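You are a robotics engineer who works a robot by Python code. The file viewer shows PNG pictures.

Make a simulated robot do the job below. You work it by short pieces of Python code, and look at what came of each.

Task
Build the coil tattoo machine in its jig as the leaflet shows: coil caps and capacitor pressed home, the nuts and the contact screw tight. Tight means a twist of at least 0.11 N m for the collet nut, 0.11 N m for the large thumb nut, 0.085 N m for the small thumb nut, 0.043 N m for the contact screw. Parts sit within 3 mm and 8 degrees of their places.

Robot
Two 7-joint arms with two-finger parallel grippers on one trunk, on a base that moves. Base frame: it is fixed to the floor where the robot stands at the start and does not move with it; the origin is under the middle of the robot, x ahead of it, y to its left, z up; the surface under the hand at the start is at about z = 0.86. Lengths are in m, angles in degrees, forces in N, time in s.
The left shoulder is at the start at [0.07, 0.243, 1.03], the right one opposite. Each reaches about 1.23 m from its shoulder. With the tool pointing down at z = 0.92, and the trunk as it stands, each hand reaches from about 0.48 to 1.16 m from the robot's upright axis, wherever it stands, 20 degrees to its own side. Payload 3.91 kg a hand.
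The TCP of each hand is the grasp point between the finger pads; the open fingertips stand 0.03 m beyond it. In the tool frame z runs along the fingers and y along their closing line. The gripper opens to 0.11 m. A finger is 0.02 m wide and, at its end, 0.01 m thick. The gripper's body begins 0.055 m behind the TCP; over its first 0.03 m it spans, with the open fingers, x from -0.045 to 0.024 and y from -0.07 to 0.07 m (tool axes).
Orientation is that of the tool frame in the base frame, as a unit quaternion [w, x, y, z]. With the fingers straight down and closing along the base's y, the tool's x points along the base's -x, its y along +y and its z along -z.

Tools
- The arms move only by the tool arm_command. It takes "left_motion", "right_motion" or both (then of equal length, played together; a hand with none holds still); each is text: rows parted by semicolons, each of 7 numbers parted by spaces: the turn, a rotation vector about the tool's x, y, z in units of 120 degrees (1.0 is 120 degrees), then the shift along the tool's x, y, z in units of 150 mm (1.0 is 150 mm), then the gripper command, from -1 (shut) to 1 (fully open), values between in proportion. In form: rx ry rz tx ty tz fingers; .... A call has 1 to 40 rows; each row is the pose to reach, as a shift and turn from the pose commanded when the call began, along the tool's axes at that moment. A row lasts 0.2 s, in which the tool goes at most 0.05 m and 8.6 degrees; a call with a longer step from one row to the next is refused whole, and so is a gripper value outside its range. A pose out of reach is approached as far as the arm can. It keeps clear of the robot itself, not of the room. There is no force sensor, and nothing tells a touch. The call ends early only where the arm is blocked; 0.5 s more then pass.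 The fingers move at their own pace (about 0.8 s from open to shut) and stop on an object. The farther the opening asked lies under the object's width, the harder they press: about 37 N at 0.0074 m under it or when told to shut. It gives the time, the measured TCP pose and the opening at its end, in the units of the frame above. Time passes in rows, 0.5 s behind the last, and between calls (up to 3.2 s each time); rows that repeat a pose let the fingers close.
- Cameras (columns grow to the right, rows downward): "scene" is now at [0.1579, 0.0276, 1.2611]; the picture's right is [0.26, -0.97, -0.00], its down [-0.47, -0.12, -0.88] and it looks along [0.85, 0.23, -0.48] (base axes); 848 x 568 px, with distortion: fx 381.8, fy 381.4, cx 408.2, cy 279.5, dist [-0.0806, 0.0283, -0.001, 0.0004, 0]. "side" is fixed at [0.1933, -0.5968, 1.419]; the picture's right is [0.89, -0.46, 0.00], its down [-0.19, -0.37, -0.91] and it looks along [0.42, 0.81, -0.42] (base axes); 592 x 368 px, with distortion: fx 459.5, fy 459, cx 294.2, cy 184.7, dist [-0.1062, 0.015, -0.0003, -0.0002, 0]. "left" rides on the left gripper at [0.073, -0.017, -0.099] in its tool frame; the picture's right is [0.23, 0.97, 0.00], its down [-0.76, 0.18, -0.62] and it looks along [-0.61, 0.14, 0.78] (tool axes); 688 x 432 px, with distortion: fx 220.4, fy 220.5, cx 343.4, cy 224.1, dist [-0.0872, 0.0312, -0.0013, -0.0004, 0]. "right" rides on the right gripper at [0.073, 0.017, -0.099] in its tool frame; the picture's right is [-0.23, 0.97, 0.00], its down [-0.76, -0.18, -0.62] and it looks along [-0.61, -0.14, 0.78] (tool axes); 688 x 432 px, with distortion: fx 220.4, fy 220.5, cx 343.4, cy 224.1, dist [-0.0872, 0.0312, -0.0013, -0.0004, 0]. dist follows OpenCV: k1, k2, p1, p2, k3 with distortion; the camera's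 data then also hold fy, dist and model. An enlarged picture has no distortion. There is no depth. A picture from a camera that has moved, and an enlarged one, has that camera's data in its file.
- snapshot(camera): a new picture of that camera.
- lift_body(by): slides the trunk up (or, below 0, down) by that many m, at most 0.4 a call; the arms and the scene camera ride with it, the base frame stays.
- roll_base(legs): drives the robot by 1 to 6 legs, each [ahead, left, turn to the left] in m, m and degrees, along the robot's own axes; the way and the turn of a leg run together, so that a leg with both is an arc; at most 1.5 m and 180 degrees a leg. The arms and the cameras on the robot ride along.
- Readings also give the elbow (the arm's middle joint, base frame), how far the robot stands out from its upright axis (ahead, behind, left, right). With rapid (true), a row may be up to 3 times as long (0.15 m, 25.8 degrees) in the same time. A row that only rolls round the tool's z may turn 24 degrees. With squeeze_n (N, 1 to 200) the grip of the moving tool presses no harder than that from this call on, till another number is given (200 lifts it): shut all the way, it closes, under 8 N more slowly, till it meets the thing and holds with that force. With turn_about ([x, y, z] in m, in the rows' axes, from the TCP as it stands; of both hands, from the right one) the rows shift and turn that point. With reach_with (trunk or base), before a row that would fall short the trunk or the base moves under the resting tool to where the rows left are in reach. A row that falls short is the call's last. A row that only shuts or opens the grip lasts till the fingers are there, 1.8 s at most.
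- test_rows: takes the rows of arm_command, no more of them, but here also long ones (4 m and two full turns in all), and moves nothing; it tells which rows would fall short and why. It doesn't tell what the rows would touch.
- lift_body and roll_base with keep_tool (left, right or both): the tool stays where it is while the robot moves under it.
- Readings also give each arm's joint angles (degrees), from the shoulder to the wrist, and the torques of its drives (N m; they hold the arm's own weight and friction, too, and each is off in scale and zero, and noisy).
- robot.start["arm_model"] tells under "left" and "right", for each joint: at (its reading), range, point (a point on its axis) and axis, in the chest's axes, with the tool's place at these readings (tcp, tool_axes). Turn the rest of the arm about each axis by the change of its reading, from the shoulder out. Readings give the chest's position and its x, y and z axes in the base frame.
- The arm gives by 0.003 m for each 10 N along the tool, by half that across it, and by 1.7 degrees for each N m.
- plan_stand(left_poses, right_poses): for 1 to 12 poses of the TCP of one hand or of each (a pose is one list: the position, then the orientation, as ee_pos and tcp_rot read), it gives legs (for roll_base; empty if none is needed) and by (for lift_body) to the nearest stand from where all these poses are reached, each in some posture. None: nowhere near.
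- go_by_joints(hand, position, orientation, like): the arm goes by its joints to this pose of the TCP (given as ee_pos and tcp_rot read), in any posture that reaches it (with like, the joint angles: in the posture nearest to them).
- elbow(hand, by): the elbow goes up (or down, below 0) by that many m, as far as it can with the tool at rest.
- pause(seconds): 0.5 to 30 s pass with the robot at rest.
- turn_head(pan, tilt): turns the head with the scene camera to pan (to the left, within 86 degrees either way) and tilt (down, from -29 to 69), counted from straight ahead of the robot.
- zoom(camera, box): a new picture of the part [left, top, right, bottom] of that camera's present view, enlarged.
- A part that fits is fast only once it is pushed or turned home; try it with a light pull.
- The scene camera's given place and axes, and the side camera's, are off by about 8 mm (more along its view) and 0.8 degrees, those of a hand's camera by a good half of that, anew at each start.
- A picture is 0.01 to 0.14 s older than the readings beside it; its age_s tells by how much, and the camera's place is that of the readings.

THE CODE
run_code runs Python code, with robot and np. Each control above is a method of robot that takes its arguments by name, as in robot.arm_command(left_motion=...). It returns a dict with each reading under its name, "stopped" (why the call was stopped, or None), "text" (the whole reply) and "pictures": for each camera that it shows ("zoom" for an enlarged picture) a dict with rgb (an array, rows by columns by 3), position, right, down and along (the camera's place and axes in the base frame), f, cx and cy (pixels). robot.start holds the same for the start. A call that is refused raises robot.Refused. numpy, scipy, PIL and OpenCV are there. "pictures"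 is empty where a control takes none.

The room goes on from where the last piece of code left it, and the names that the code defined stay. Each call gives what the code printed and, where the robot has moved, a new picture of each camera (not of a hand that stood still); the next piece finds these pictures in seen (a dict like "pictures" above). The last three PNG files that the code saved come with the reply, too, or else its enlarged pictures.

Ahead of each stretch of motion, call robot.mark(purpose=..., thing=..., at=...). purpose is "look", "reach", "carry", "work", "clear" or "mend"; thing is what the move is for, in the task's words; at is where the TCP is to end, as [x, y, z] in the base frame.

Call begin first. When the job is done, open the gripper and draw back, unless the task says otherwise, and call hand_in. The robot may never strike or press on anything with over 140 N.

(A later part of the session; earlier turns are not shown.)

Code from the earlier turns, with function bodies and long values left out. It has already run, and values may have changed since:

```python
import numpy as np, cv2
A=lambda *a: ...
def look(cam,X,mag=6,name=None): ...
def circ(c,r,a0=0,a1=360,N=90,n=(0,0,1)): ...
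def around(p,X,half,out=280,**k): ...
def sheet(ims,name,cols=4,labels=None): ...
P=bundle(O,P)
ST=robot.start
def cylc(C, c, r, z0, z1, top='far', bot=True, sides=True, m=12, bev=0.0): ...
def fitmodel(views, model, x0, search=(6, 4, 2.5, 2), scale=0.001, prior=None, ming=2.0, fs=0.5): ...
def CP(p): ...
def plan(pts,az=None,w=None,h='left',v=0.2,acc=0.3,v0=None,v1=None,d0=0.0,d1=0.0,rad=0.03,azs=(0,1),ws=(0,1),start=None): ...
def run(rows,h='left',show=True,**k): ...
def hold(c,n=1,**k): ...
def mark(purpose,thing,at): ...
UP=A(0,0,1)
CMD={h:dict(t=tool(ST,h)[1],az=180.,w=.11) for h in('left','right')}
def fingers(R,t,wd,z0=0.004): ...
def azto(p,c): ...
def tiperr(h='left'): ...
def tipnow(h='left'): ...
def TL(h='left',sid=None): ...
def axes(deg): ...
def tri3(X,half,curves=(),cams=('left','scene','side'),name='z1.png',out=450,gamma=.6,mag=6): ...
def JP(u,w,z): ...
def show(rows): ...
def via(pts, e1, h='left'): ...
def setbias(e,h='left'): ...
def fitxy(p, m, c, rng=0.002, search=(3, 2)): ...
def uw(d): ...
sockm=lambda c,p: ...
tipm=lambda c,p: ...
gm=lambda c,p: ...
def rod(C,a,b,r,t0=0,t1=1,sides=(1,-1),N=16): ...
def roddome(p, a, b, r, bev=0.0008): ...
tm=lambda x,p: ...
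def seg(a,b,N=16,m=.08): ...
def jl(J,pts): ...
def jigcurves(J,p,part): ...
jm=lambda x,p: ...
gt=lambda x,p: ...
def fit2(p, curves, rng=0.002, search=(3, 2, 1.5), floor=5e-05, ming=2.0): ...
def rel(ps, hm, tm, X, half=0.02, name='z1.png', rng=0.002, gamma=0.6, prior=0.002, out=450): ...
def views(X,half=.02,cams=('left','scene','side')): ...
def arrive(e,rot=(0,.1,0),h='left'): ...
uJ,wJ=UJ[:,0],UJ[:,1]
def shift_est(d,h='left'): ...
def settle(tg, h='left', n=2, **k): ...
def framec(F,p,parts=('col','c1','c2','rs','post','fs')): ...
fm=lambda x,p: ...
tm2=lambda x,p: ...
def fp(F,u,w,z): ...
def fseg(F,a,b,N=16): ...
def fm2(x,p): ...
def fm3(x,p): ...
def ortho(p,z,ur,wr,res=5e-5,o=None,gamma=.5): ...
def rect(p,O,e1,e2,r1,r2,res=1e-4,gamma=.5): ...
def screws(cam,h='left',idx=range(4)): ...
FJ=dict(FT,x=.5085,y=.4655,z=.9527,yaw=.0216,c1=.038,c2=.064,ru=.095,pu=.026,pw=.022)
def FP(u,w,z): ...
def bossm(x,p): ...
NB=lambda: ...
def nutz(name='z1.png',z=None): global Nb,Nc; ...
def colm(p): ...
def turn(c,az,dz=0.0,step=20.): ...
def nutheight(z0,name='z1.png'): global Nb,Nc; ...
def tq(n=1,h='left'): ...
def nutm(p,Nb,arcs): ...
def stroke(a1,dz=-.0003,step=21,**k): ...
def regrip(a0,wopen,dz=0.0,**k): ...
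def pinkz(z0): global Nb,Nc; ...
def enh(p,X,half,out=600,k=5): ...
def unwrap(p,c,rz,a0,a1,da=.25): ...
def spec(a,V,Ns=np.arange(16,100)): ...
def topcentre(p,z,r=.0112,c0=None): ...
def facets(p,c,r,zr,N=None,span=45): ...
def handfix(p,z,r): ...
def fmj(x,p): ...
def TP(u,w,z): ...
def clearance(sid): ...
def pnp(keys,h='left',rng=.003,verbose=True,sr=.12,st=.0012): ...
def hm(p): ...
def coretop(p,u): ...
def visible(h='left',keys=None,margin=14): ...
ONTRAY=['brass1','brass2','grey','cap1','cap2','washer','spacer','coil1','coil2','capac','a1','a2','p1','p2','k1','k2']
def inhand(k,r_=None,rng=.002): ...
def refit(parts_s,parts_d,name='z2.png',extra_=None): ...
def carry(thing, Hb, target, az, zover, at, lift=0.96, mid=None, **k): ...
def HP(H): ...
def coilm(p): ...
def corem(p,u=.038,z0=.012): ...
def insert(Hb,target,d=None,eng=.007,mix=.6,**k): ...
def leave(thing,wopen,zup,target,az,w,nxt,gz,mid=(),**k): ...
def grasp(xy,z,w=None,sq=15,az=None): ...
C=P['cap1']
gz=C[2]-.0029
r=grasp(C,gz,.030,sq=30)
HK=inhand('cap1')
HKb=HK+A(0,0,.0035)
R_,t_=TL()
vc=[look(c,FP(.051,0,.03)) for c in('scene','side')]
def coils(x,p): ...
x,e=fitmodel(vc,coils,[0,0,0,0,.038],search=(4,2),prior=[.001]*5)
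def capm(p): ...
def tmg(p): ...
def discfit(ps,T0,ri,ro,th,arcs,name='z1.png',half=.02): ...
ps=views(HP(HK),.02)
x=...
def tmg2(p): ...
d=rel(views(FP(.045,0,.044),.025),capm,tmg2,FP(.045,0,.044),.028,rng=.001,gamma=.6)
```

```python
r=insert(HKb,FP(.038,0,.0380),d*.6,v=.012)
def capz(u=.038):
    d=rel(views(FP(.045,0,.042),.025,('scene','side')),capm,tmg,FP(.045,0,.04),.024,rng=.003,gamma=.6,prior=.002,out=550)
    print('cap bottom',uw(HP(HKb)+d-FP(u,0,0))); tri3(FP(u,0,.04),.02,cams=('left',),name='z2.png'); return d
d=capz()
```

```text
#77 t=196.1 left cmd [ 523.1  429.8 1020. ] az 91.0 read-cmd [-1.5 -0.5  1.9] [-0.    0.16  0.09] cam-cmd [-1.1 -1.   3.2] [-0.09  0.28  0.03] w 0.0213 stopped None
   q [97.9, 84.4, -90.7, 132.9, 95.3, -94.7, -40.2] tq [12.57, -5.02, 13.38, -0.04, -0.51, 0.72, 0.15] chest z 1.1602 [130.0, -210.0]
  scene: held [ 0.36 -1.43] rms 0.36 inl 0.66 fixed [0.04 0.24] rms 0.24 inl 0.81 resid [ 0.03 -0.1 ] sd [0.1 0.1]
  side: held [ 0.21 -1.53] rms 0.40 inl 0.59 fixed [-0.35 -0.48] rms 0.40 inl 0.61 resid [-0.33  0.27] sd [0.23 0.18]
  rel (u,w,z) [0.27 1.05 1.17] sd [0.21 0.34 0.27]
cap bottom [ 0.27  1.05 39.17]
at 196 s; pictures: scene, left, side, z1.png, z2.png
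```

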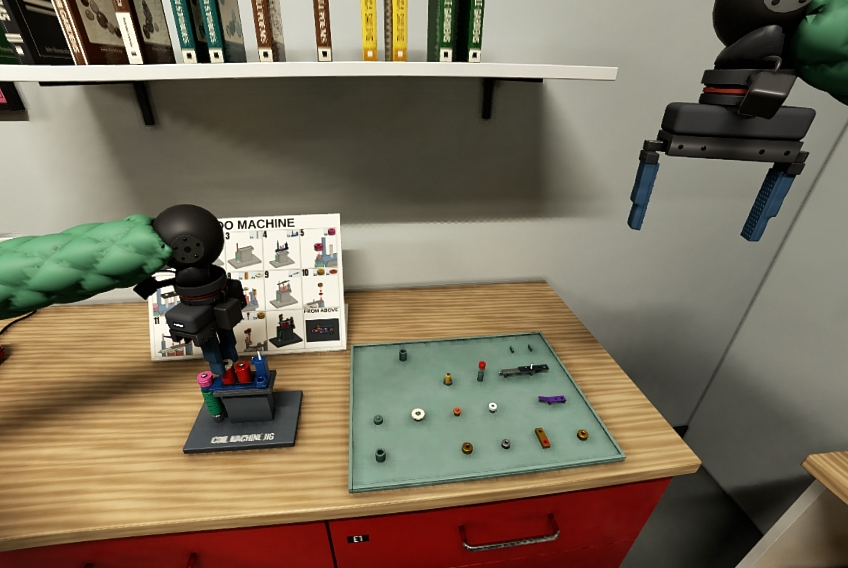

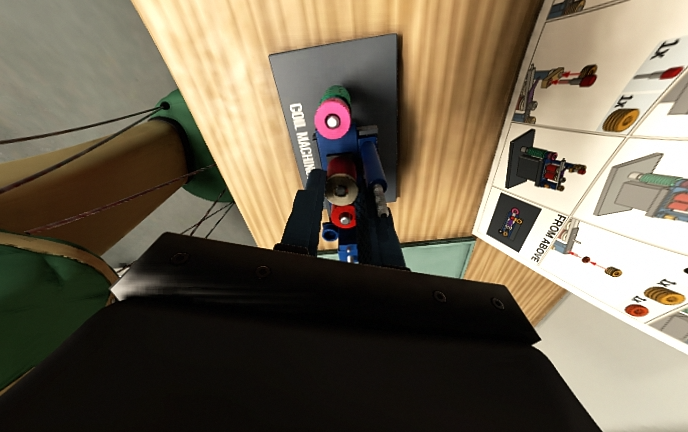

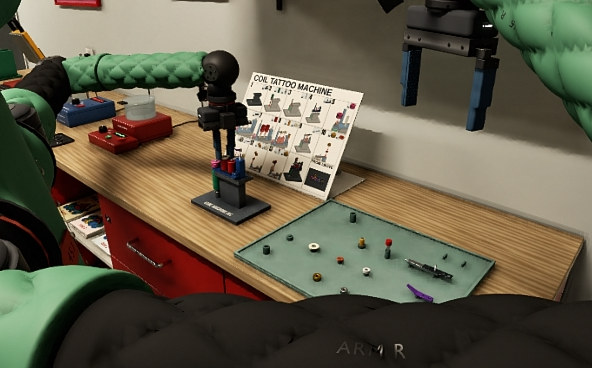

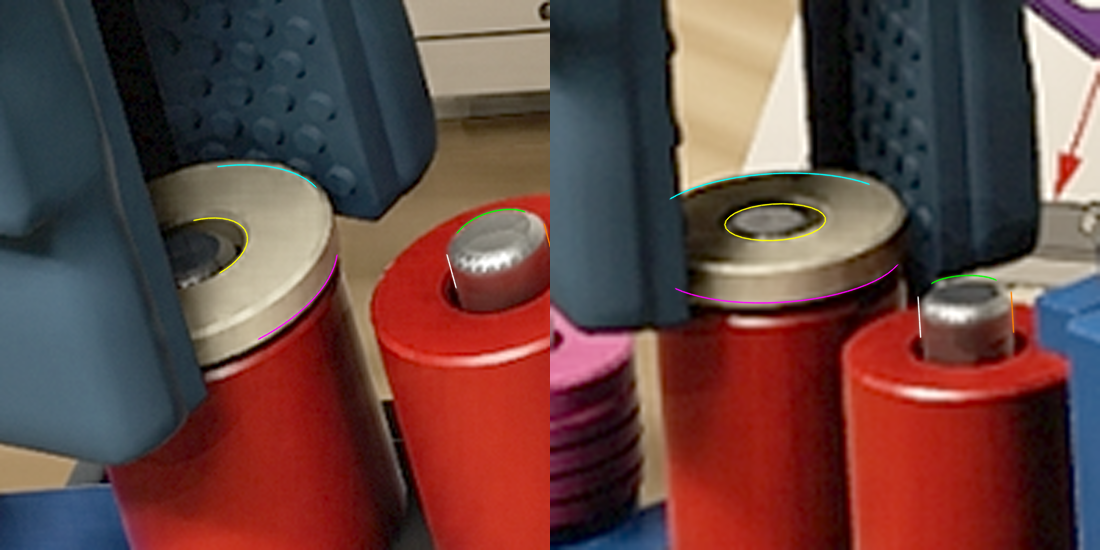

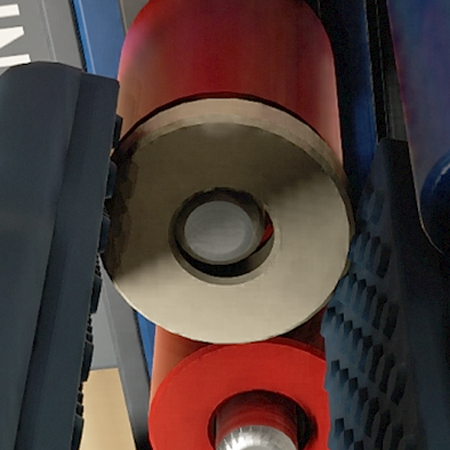

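```python
import inspect
d=capz(.038); print(d, HK, HKb, tiperr(), uw(tipnow()-FP(.038,0,0)))
print(ST['left_joint torques'] if isinstance(ST,dict) else None)
print(P.keys(), ONTRAY)
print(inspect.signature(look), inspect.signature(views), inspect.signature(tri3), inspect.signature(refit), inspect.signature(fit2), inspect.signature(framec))
```

```text
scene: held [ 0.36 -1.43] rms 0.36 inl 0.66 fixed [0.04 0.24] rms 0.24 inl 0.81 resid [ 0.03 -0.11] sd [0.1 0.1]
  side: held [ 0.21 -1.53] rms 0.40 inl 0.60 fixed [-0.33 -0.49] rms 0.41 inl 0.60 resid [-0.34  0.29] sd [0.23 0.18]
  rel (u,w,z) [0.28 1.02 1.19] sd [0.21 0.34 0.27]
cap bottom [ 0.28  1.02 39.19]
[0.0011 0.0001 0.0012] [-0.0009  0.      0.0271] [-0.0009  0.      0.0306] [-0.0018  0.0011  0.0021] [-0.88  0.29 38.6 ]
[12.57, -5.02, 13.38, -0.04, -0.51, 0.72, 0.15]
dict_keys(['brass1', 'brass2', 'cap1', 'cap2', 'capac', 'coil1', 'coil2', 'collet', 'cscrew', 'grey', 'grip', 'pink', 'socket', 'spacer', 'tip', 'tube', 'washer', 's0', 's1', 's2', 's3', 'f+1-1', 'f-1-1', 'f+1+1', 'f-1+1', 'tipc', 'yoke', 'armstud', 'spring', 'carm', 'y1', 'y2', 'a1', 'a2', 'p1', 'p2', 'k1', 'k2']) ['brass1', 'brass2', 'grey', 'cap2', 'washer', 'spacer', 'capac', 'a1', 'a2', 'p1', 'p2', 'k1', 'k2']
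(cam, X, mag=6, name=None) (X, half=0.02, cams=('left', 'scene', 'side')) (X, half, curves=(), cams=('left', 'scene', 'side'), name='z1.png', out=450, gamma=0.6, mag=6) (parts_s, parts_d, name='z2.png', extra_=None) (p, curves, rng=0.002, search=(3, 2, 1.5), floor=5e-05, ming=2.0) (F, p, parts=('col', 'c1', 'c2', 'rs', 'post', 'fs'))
at 196 s; pictures: z1.png, z2.png
```

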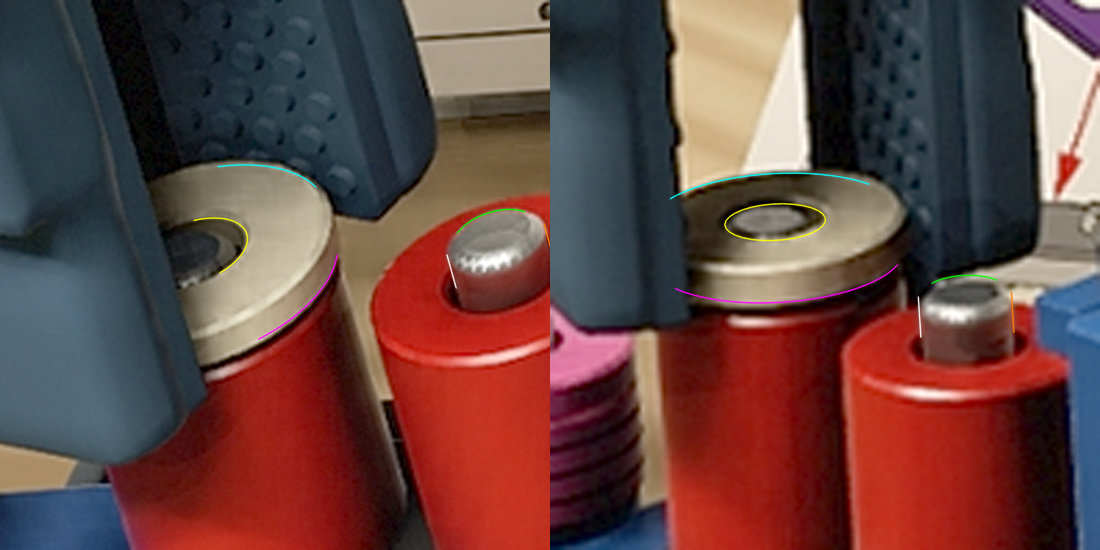

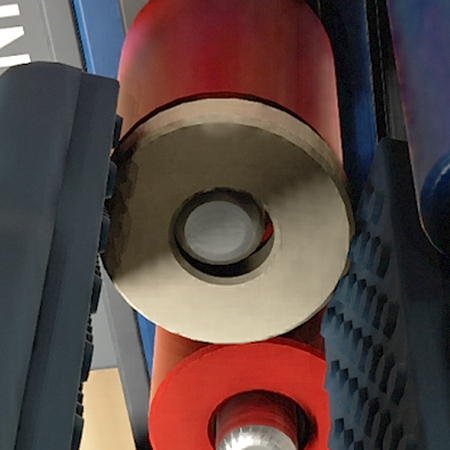

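```python
c=CMD['left']; t1=c['t']-uJ*.0003-wJ*.0007
mark('work','coil cap',t1-UP*.002)
rows=hold(dict(c,t=t1),1)+plan([t1-UP*.0045],start=dict(c,t=t1),v=.008,acc=.1)
rows+=hold(rows[-1],1)
r=run(rows); print(r['left_joint torques'],r['left_grip_width'])
d=capz(.038)
```

```text
#78 t=197.3 left cmd [ 522.3  429.8 1015.5] az 91.0 read-cmd [-1.  -0.3  7.5] [ 0.24 -0.08  0.17] cam-cmd [-0.1  0.3  7.8] [ 0.02 -0.13  0.08] w 0.0213 stopped None
   q [97.8, 84.4, -90.6, 133.1, 94.9, -94.6, -40.0] tq [8.19, -6.42, 9.04, 2.7, 0.61, 0.83, 0.22] chest z 1.1603 [130.0, -210.0]
[8.19, -6.42, 9.04, 2.7, 0.61, 0.83, 0.22] 0.0213
  scene: held [ 2.99 -1.59] rms 0.44 inl 0.50 fixed [0.06 0.28] rms 0.25 inl 0.81 resid [-0.1   0.47] sd [0.12 0.11]
  side: held [ 2.98 -3.07] rms 0.41 inl 0.55 fixed [-0.33 -0.11] rms 0.37 inl 0.64 resid [ 1.1 -0.9] sd [0.22 0.17]
  rel (u,w,z) [ 4.02 -0.25  3.36] sd [0.22 0.34 0.26]
cap bottom [ 3.72 -0.95 36.86]
at 197 s; pictures: scene, side, z1.png, z2.png
```

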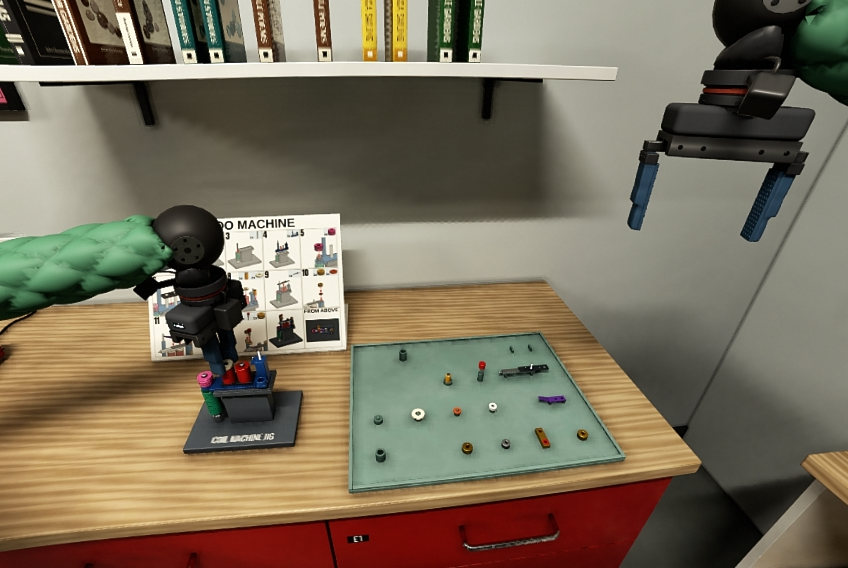

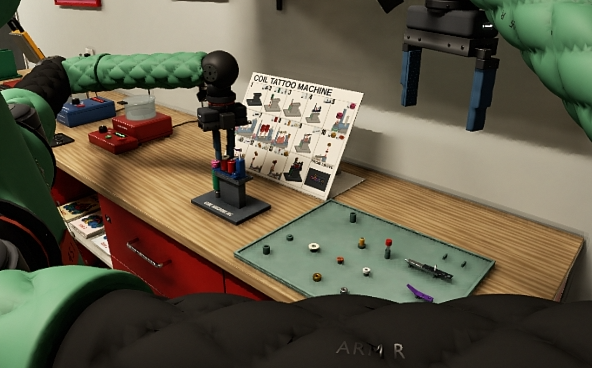

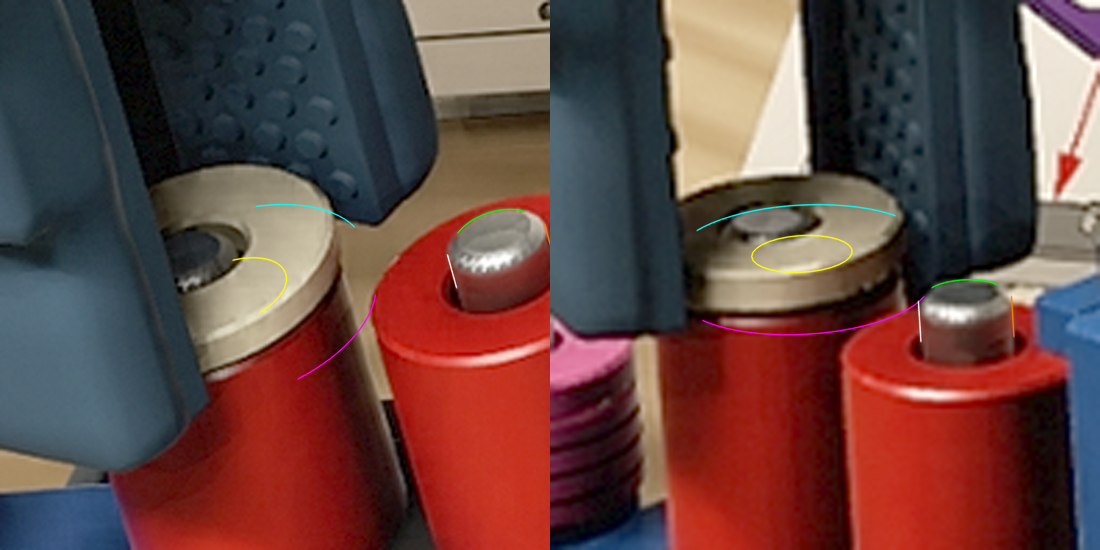

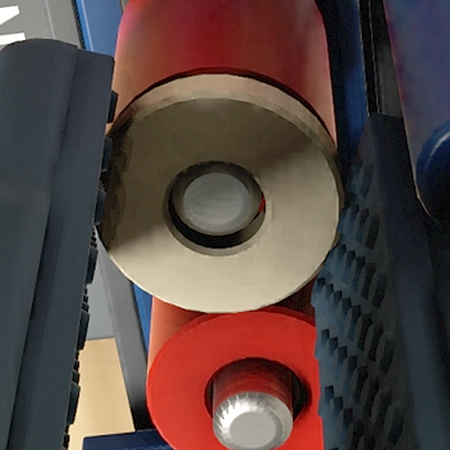

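```python
setbias(A(-.0012,.0007,.0053))
d=capz(.038)
cur=[circ(FP(.038,0,.0384),.0109)]
tri3(FP(.042,0,.04),.014,cams=('scene','side'),name='z3.png',out=700)
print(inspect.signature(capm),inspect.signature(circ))
```

```text
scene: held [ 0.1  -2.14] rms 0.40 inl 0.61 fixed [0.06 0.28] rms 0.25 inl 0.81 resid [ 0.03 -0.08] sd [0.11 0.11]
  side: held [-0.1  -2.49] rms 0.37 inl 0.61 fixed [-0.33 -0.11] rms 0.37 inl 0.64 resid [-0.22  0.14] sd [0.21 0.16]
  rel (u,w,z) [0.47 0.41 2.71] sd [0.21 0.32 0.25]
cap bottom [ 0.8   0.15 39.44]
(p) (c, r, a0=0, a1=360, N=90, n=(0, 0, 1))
at 197 s; pictures: z1.png, z2.png, z3.png
```

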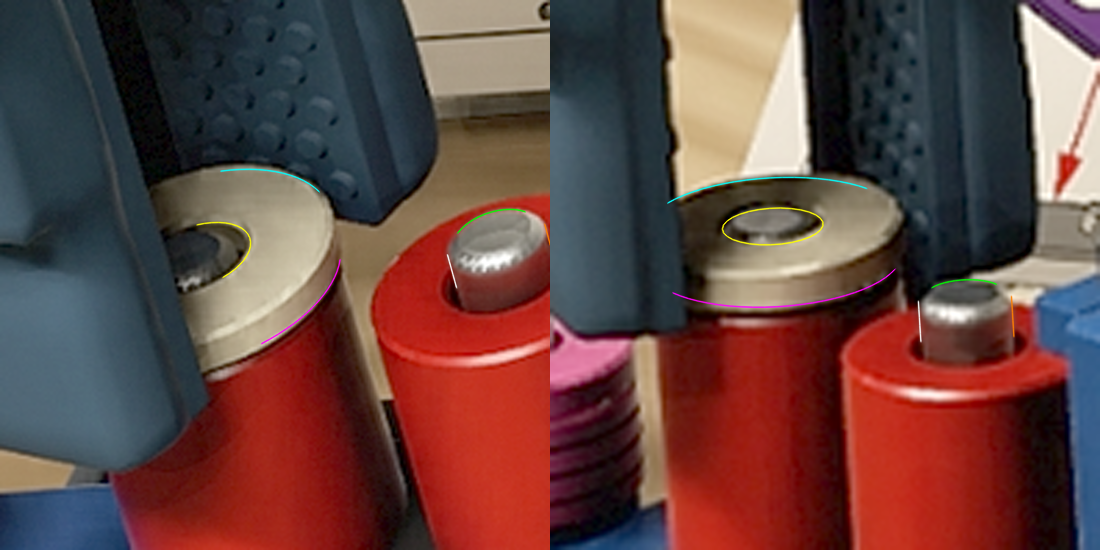

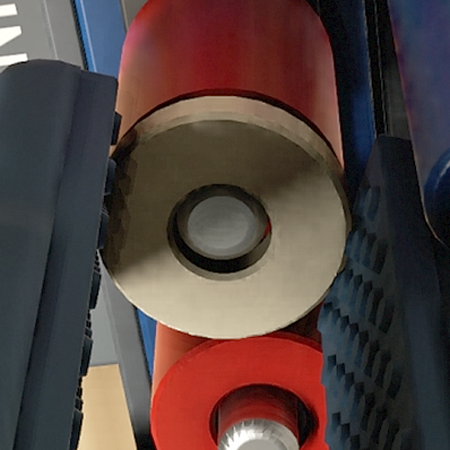

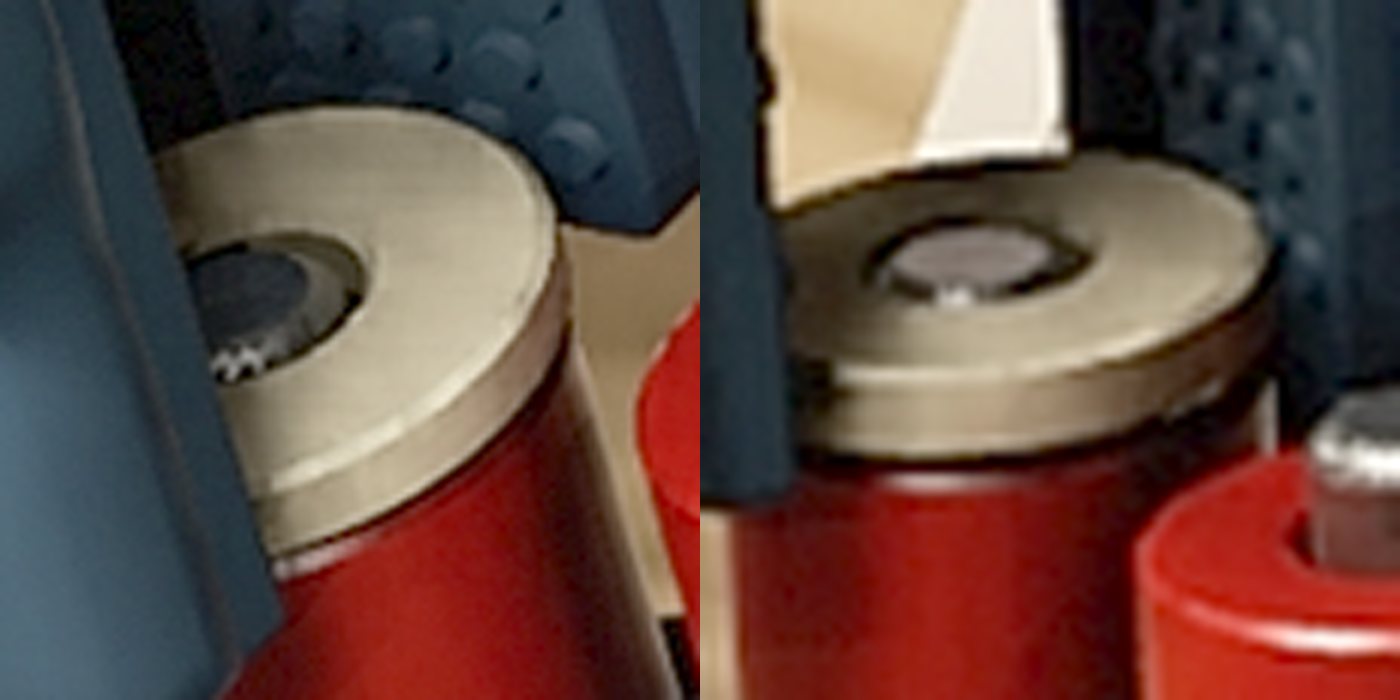

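```python
c=CMD['left']; t1=c['t']+UP*.0078
mark('work','coil cap',t1)
rows=plan([t1],v=.012,acc=.1); rows+=hold(rows[-1],1)
r=run(rows)
setbias(A(-.0012,.0007,.0005))
d=capz(.038)
tri3(FP(.042,0,.03),.03,cams=('scene','side'),name='z3.png',out=700)
```

```text
#79 t=198.4 left cmd [ 522.3  429.8 1023.3] az 91.0 read-cmd [-0.5 -0.5  0.7] [0.08 0.24 0.17] cam-cmd [-0.2  0.2  1.9] [-0.05  0.08  0.04] w 0.0213 stopped None
   q [97.8, 84.5, -90.2, 133.1, 95.4, -94.9, -40.1] tq [14.91, -5.36, 15.58, 0.29, -0.01, 0.32, 0.2] chest z 1.1604 [130.0, -210.0]
  scene: held [ 0.11 -1.73] rms 0.36 inl 0.66 fixed [0.02 0.16] rms 0.22 inl 0.84 resid [ 0.03 -0.09] sd [0.1 0.1]
  side: held [-0.13 -1.91] rms 0.35 inl 0.65 fixed [-0.32 -0.16] rms 0.37 inl 0.65 resid [-0.2   0.16] sd [0.19 0.15]
  rel (u,w,z) [0.42 0.33 2.07] sd [0.2  0.31 0.24]
cap bottom [ 0.75  0.07 41.8 ]
at 198 s; pictures: scene, side, z1.png, z2.png, z3.png
```

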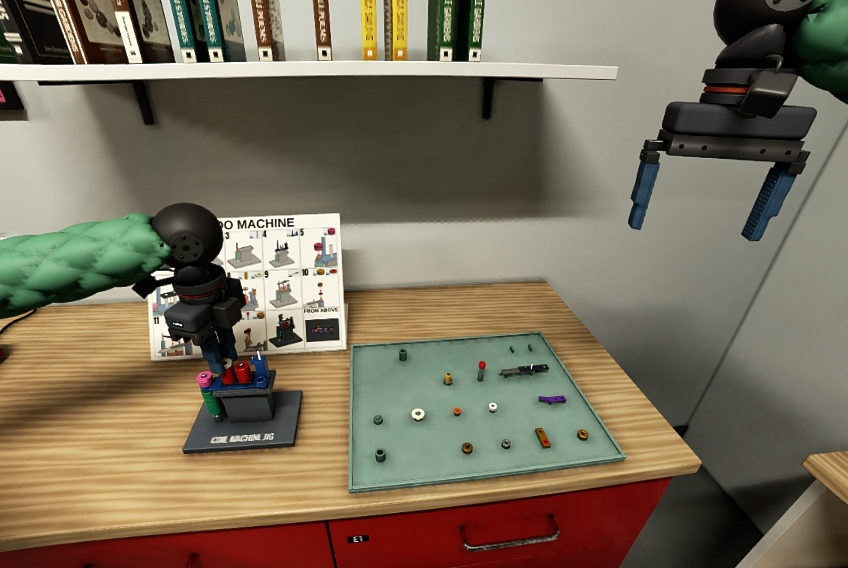

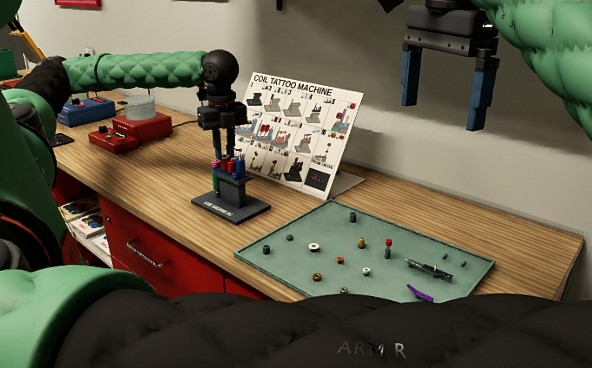

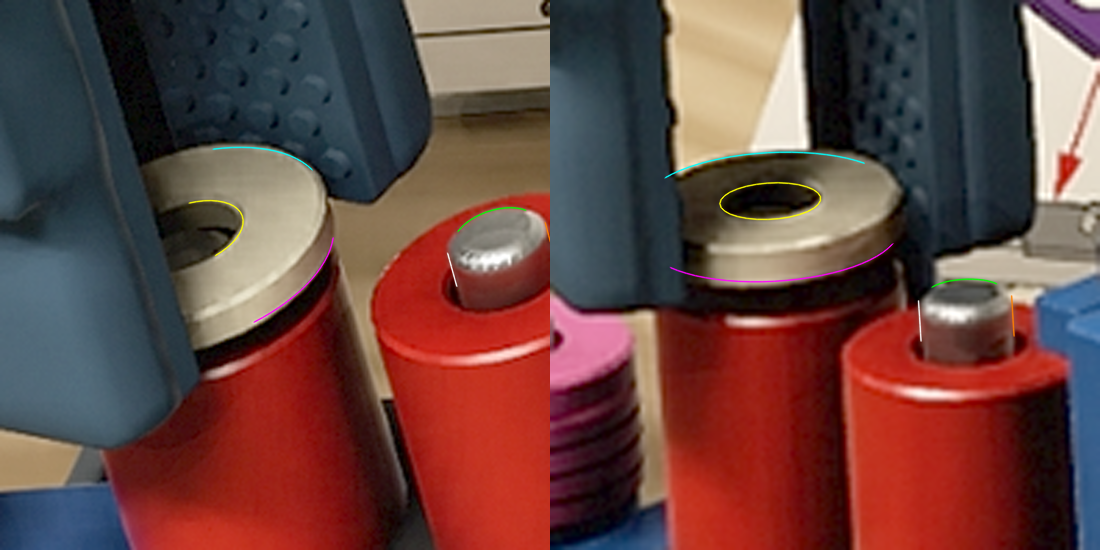

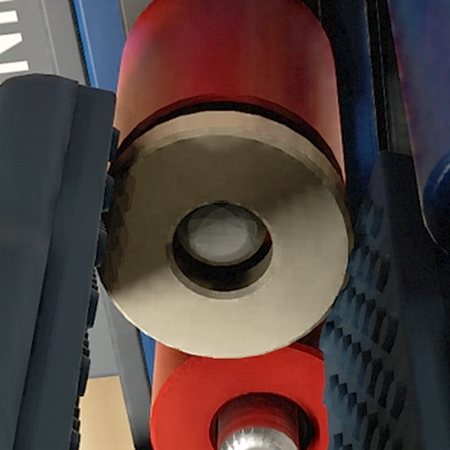

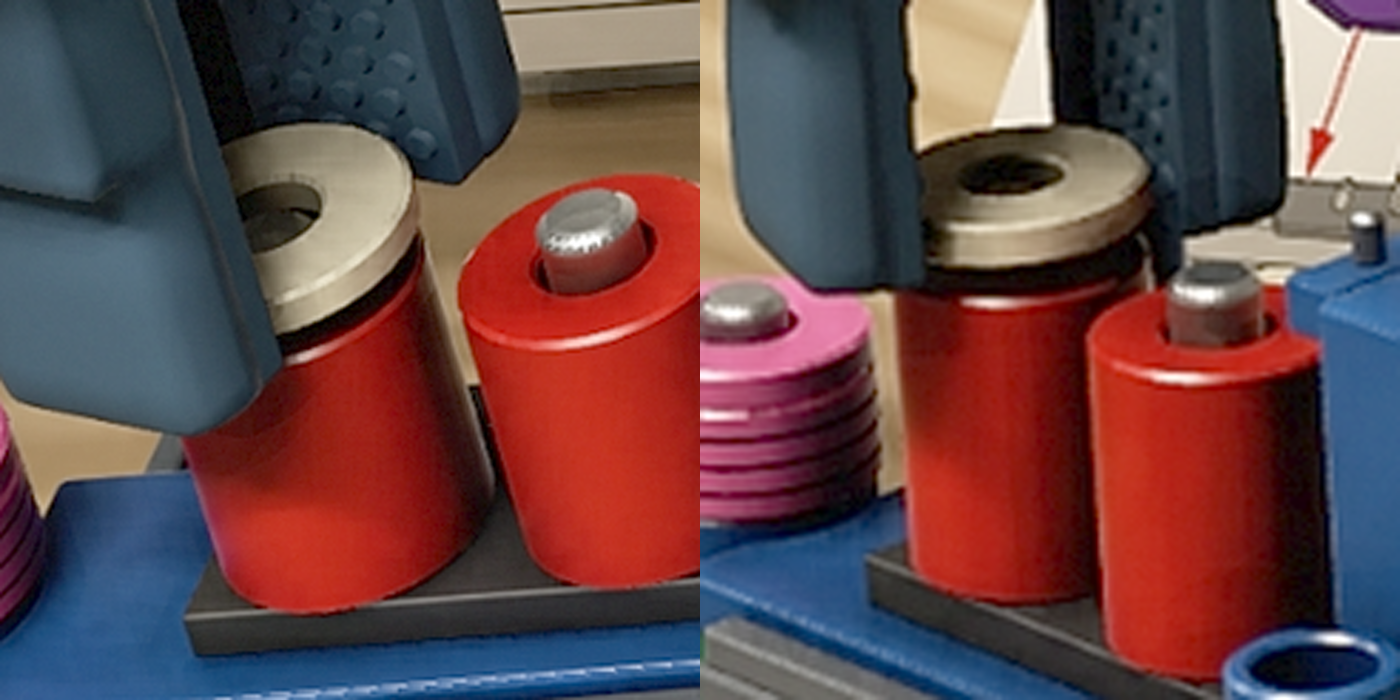

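```python
c=CMD['left']; t0=c['t']-uJ*.0003
mark('mend','coil cap',t0+UP*.003)
rows=plan([t0+UP*.011],v=.04,acc=.2); rows+=plan([t0+UP*.0025],start=rows[-1],v=.03,acc=.15)
r=run(rows)
setbias(A(-.0010,.0009,.0028))
d=capz(.038)
```

```text
#80 t=200.0 left cmd [ 522.2  430.1 1025.8] az 91.0 read-cmd [-0.6 -0.7  0.8] [0.08 0.08 0.17] cam-cmd [-0.6  0.   1.6] [-0.11  0.07  0.05] w 0.0213 stopped None
   q [97.6, 84.5, -89.7, 133.0, 95.6, -95.0, -40.2] tq [14.53, -4.68, 15.03, 0.1, -0.15, -0.14, 0.24] chest z 1.1605 [130.0, -210.0]
  scene: held [ 0.9  -0.32] rms 0.39 inl 0.62 fixed [0.09 0.18] rms 0.24 inl 0.81 resid [ 0.02 -0.07] sd [0.11 0.1 ]
  side: held [0.59 0.02] rms 0.37 inl 0.62 fixed [-0.33 -0.16] rms 0.37 inl 0.65 resid [-0.14  0.13] sd [0.2  0.16]
  rel (u,w,z) [ 0.52  0.94 -0.19] sd [0.21 0.32 0.25]
cap bottom [ 0.44  0.93 44.33]
at 200 s; pictures: scene, side, z1.png, z2.png
```

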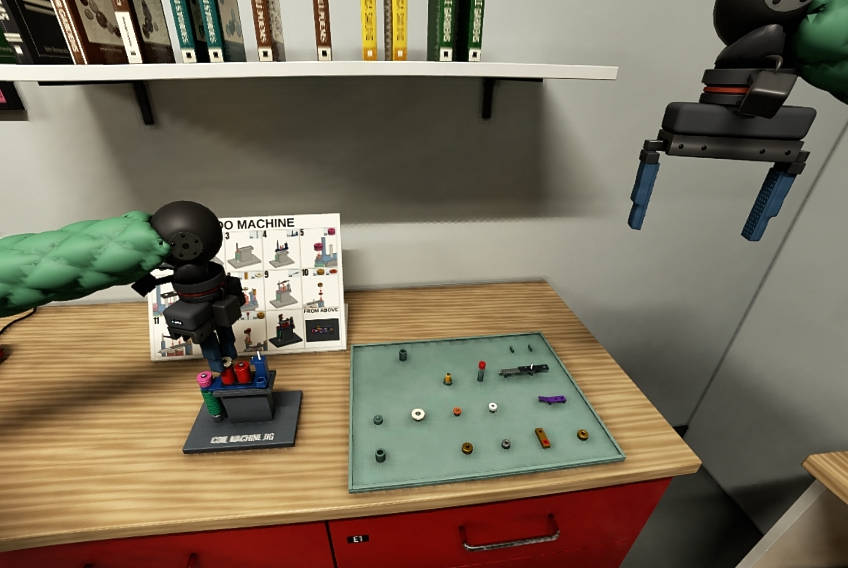

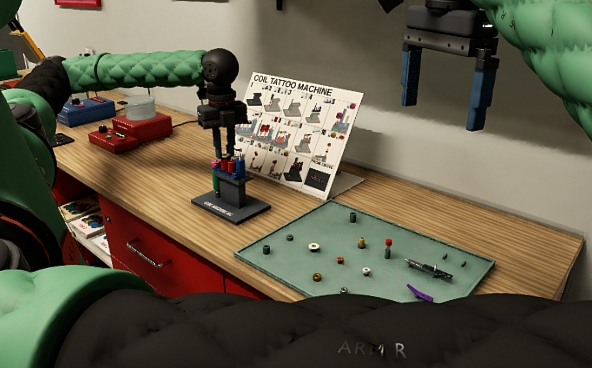

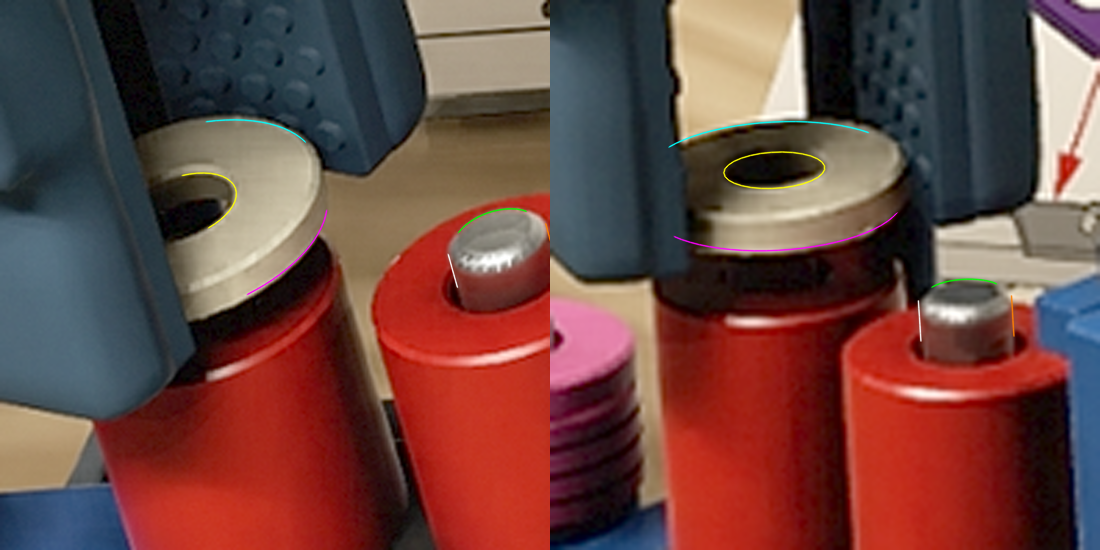

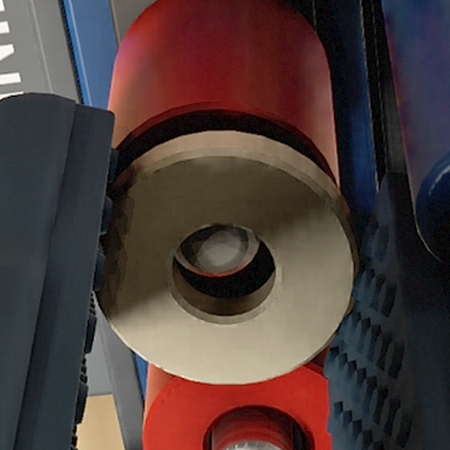

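```python
c=CMD['left']; t1=c['t']-uJ*.0005-wJ*.0010
mark('carry','coil cap',t1-UP*.004)
rows=hold(dict(c,t=t1),2)+plan([t1-UP*.0042],start=dict(c,t=t1),v=.012,acc=.1)
rows+=hold(rows[-1],1)
r=run(rows)
shift_est(A(0,0,0))
d=capz(.038)
```

```text
#81 t=201.3 left cmd [ 521.1  430.2 1021.6] az 91.0 read-cmd [-1.  -0.7  1.7] [0.08 0.08 0.17] cam-cmd [-1.5 -0.8  2.7] [-0.08 -0.11  0.02] w 0.0213 stopped None
   q [97.2, 84.7, -89.8, 133.3, 95.1, -94.7, -40.1] tq [13.63, -4.38, 13.89, 1.8, 0.41, -0.18, 0.22] chest z 1.1606 [130.0, -210.0]
  scene: held [0.95 0.08] rms 0.37 inl 0.65 fixed [-0.02  0.29] rms 0.25 inl 0.80 resid [ 0.05 -0.21] sd [0.1 0.1]
  side: held [0.23 0.26] rms 0.37 inl 0.62 fixed [-0.39 -1.07] rms 0.48 inl 0.52 resid [-0.6   0.69] sd [0.22 0.2 ]
  rel (u,w,z) [ 0.44  1.15 -0.92] sd [0.22 0.35 0.28]
cap bottom [-0.15  0.14 39.41]
at 201 s; pictures: scene, left, side, z1.png, z2.png
```

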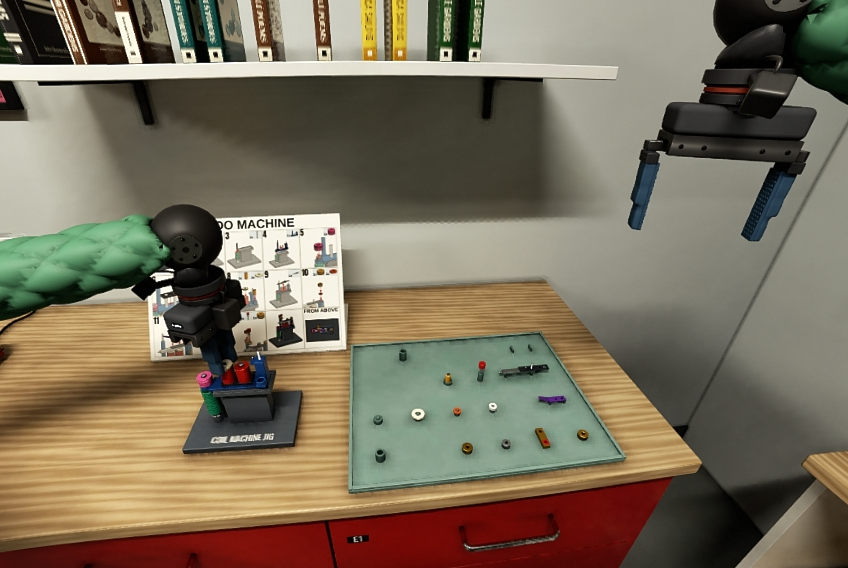

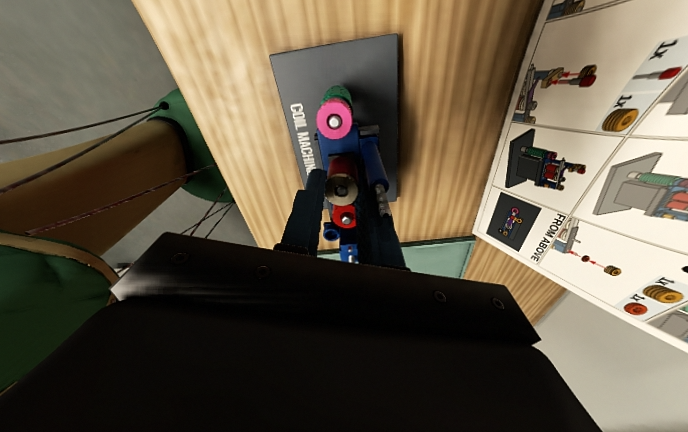

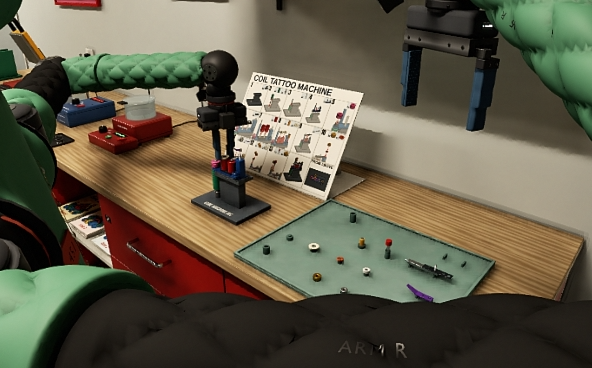

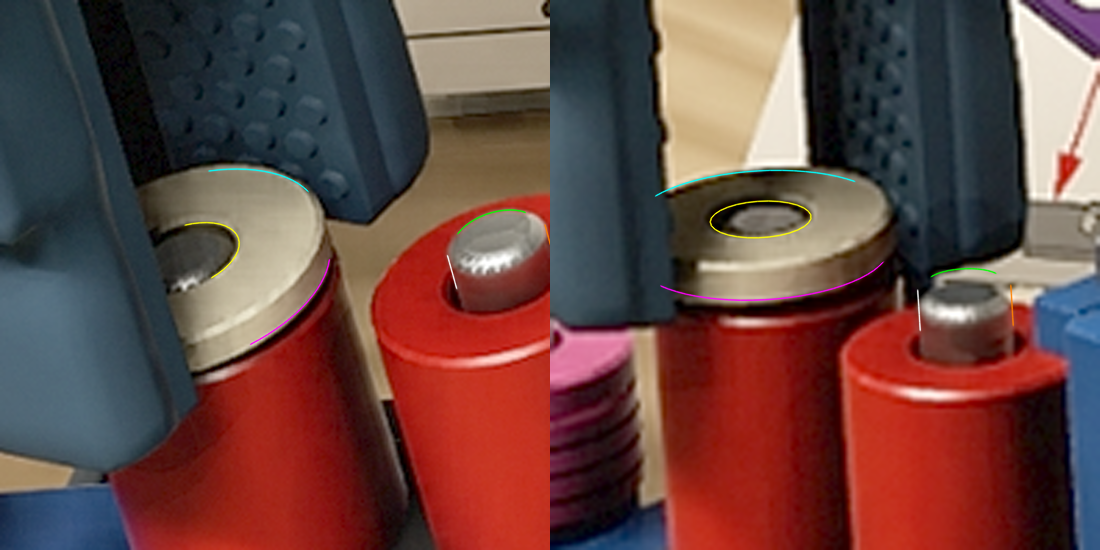

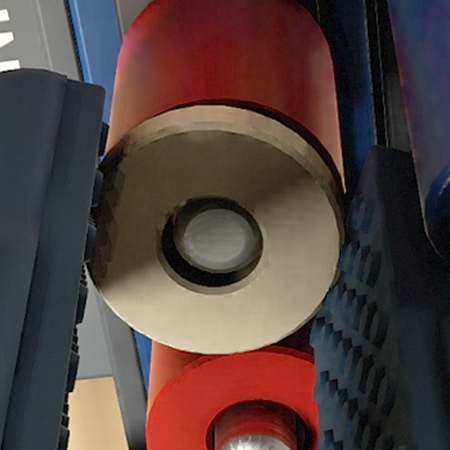

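```python
c=CMD['left']; t1=c['t']+UP*.0075+wJ*.0005
mark('work','coil cap',t1-UP*.004)
rows=hold(c,1,w=.027); rows+=plan([t1],start=rows[-1],v=.03,acc=.2); rows+=hold(rows[-1],1,w=.0105)
r=run(rows,squeeze_n=15)
print(uw(tipnow()-FP(.038,0,0)))
def capfree(p): 
    C=FP(.038,0,.0384)+A(p[:3])
    return [circ(C+UP*.004,.0104),circ(C+UP*.004,.0053)]
tri3(FP(.042,0,.04),.016,cams=('scene','side'),name='z3.png',out=700)
tri3(FP(.038,0,.04),.02,cams=('left',),name='z2.png')
```

```text
#82 t=203.8 left cmd [ 521.6  430.4 1029.1] az 91.0 read-cmd [-0.7 -2.1  1.6] [-0.24  0.08  0.01] cam-cmd [-1.6 -1.5  2.4] [-0.26  0.22  0.02] w 0.0114 stopped None
   q [97.5, 84.4, -89.1, 133.0, 96.1, -95.4, -40.1] tq [14.63, -3.61, 14.93, -0.25, -0.09, -0.06, 0.12] chest z 1.1605 [130.0, -210.0]
[-1.46 -0.21 48.43]
at 204 s; pictures: scene, left, side, z3.png, z2.png
```

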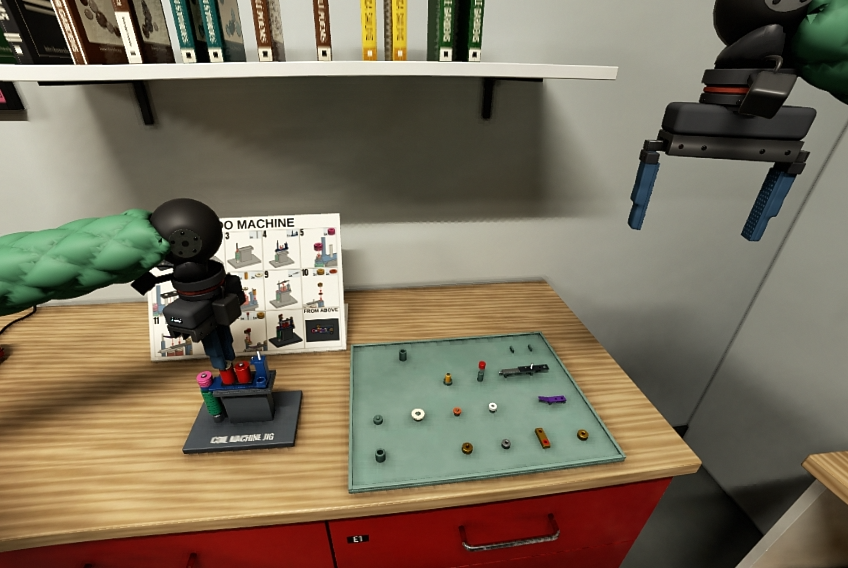

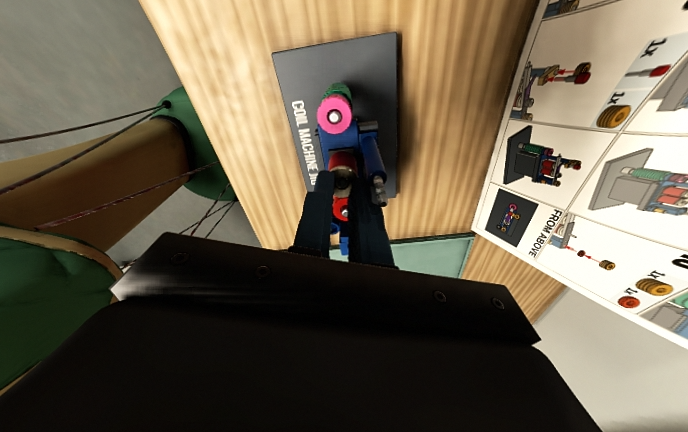

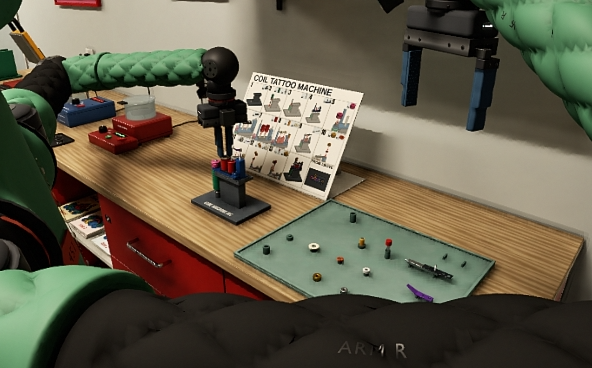

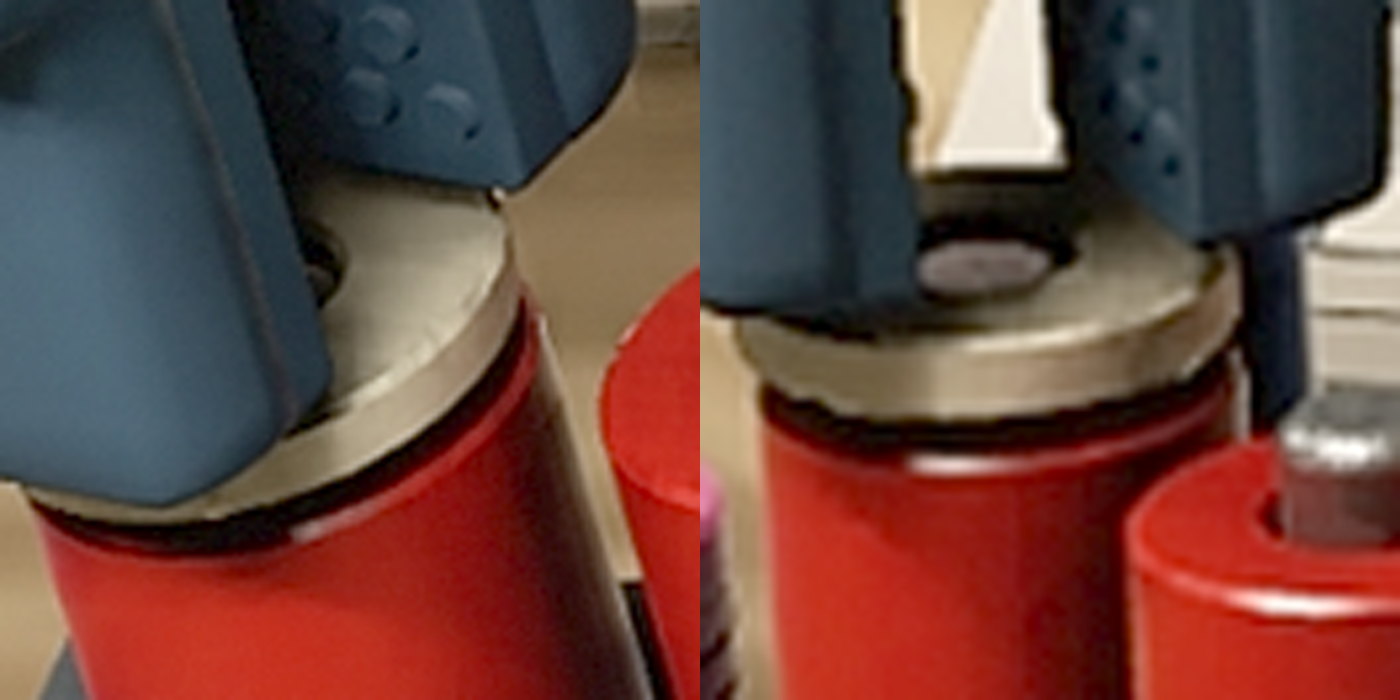

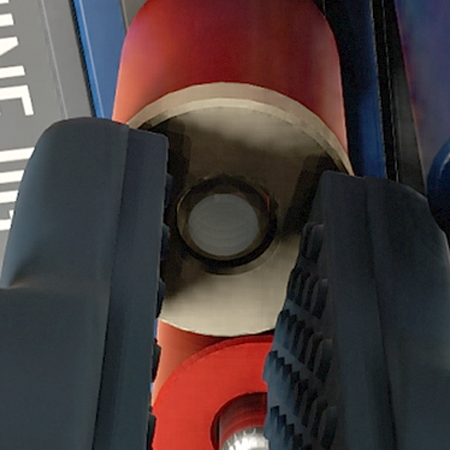

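```python
c=CMD['left']; t1=c['t']-UP*.0135+uJ*.0005
mark('work','coil cap',c['t']-UP*.005)
rows=plan([t1],v=.015,acc=.1); rows+=hold(rows[-1],1)
r=run(rows)
tri3(FP(.042,0,.04),.016,cams=('scene','side'),name='z3.png',out=700)
tri3(FP(.038,0,.04),.02,cams=('left',),name='z2.png')
```

```text
#83 t=205.3 left cmd [ 521.8  429.9 1015.6] az 91.0 read-cmd [ 0.2 -0.8 12. ] [-0.16 -0.49  0.01] cam-cmd [-1.2 -0.5 11.9] [-0.26 -0.54  0.09] w 0.0103 stopped None
   q [96.8, 84.6, -89.1, 133.1, 95.2, -94.5, -40.3] tq [2.76, -3.16, 4.27, 1.68, 0.13, -0.4, 0.13] chest z 1.1608 [130.0, -210.0]
at 205 s; pictures: scene, left, side, z3.png, z2.png
```

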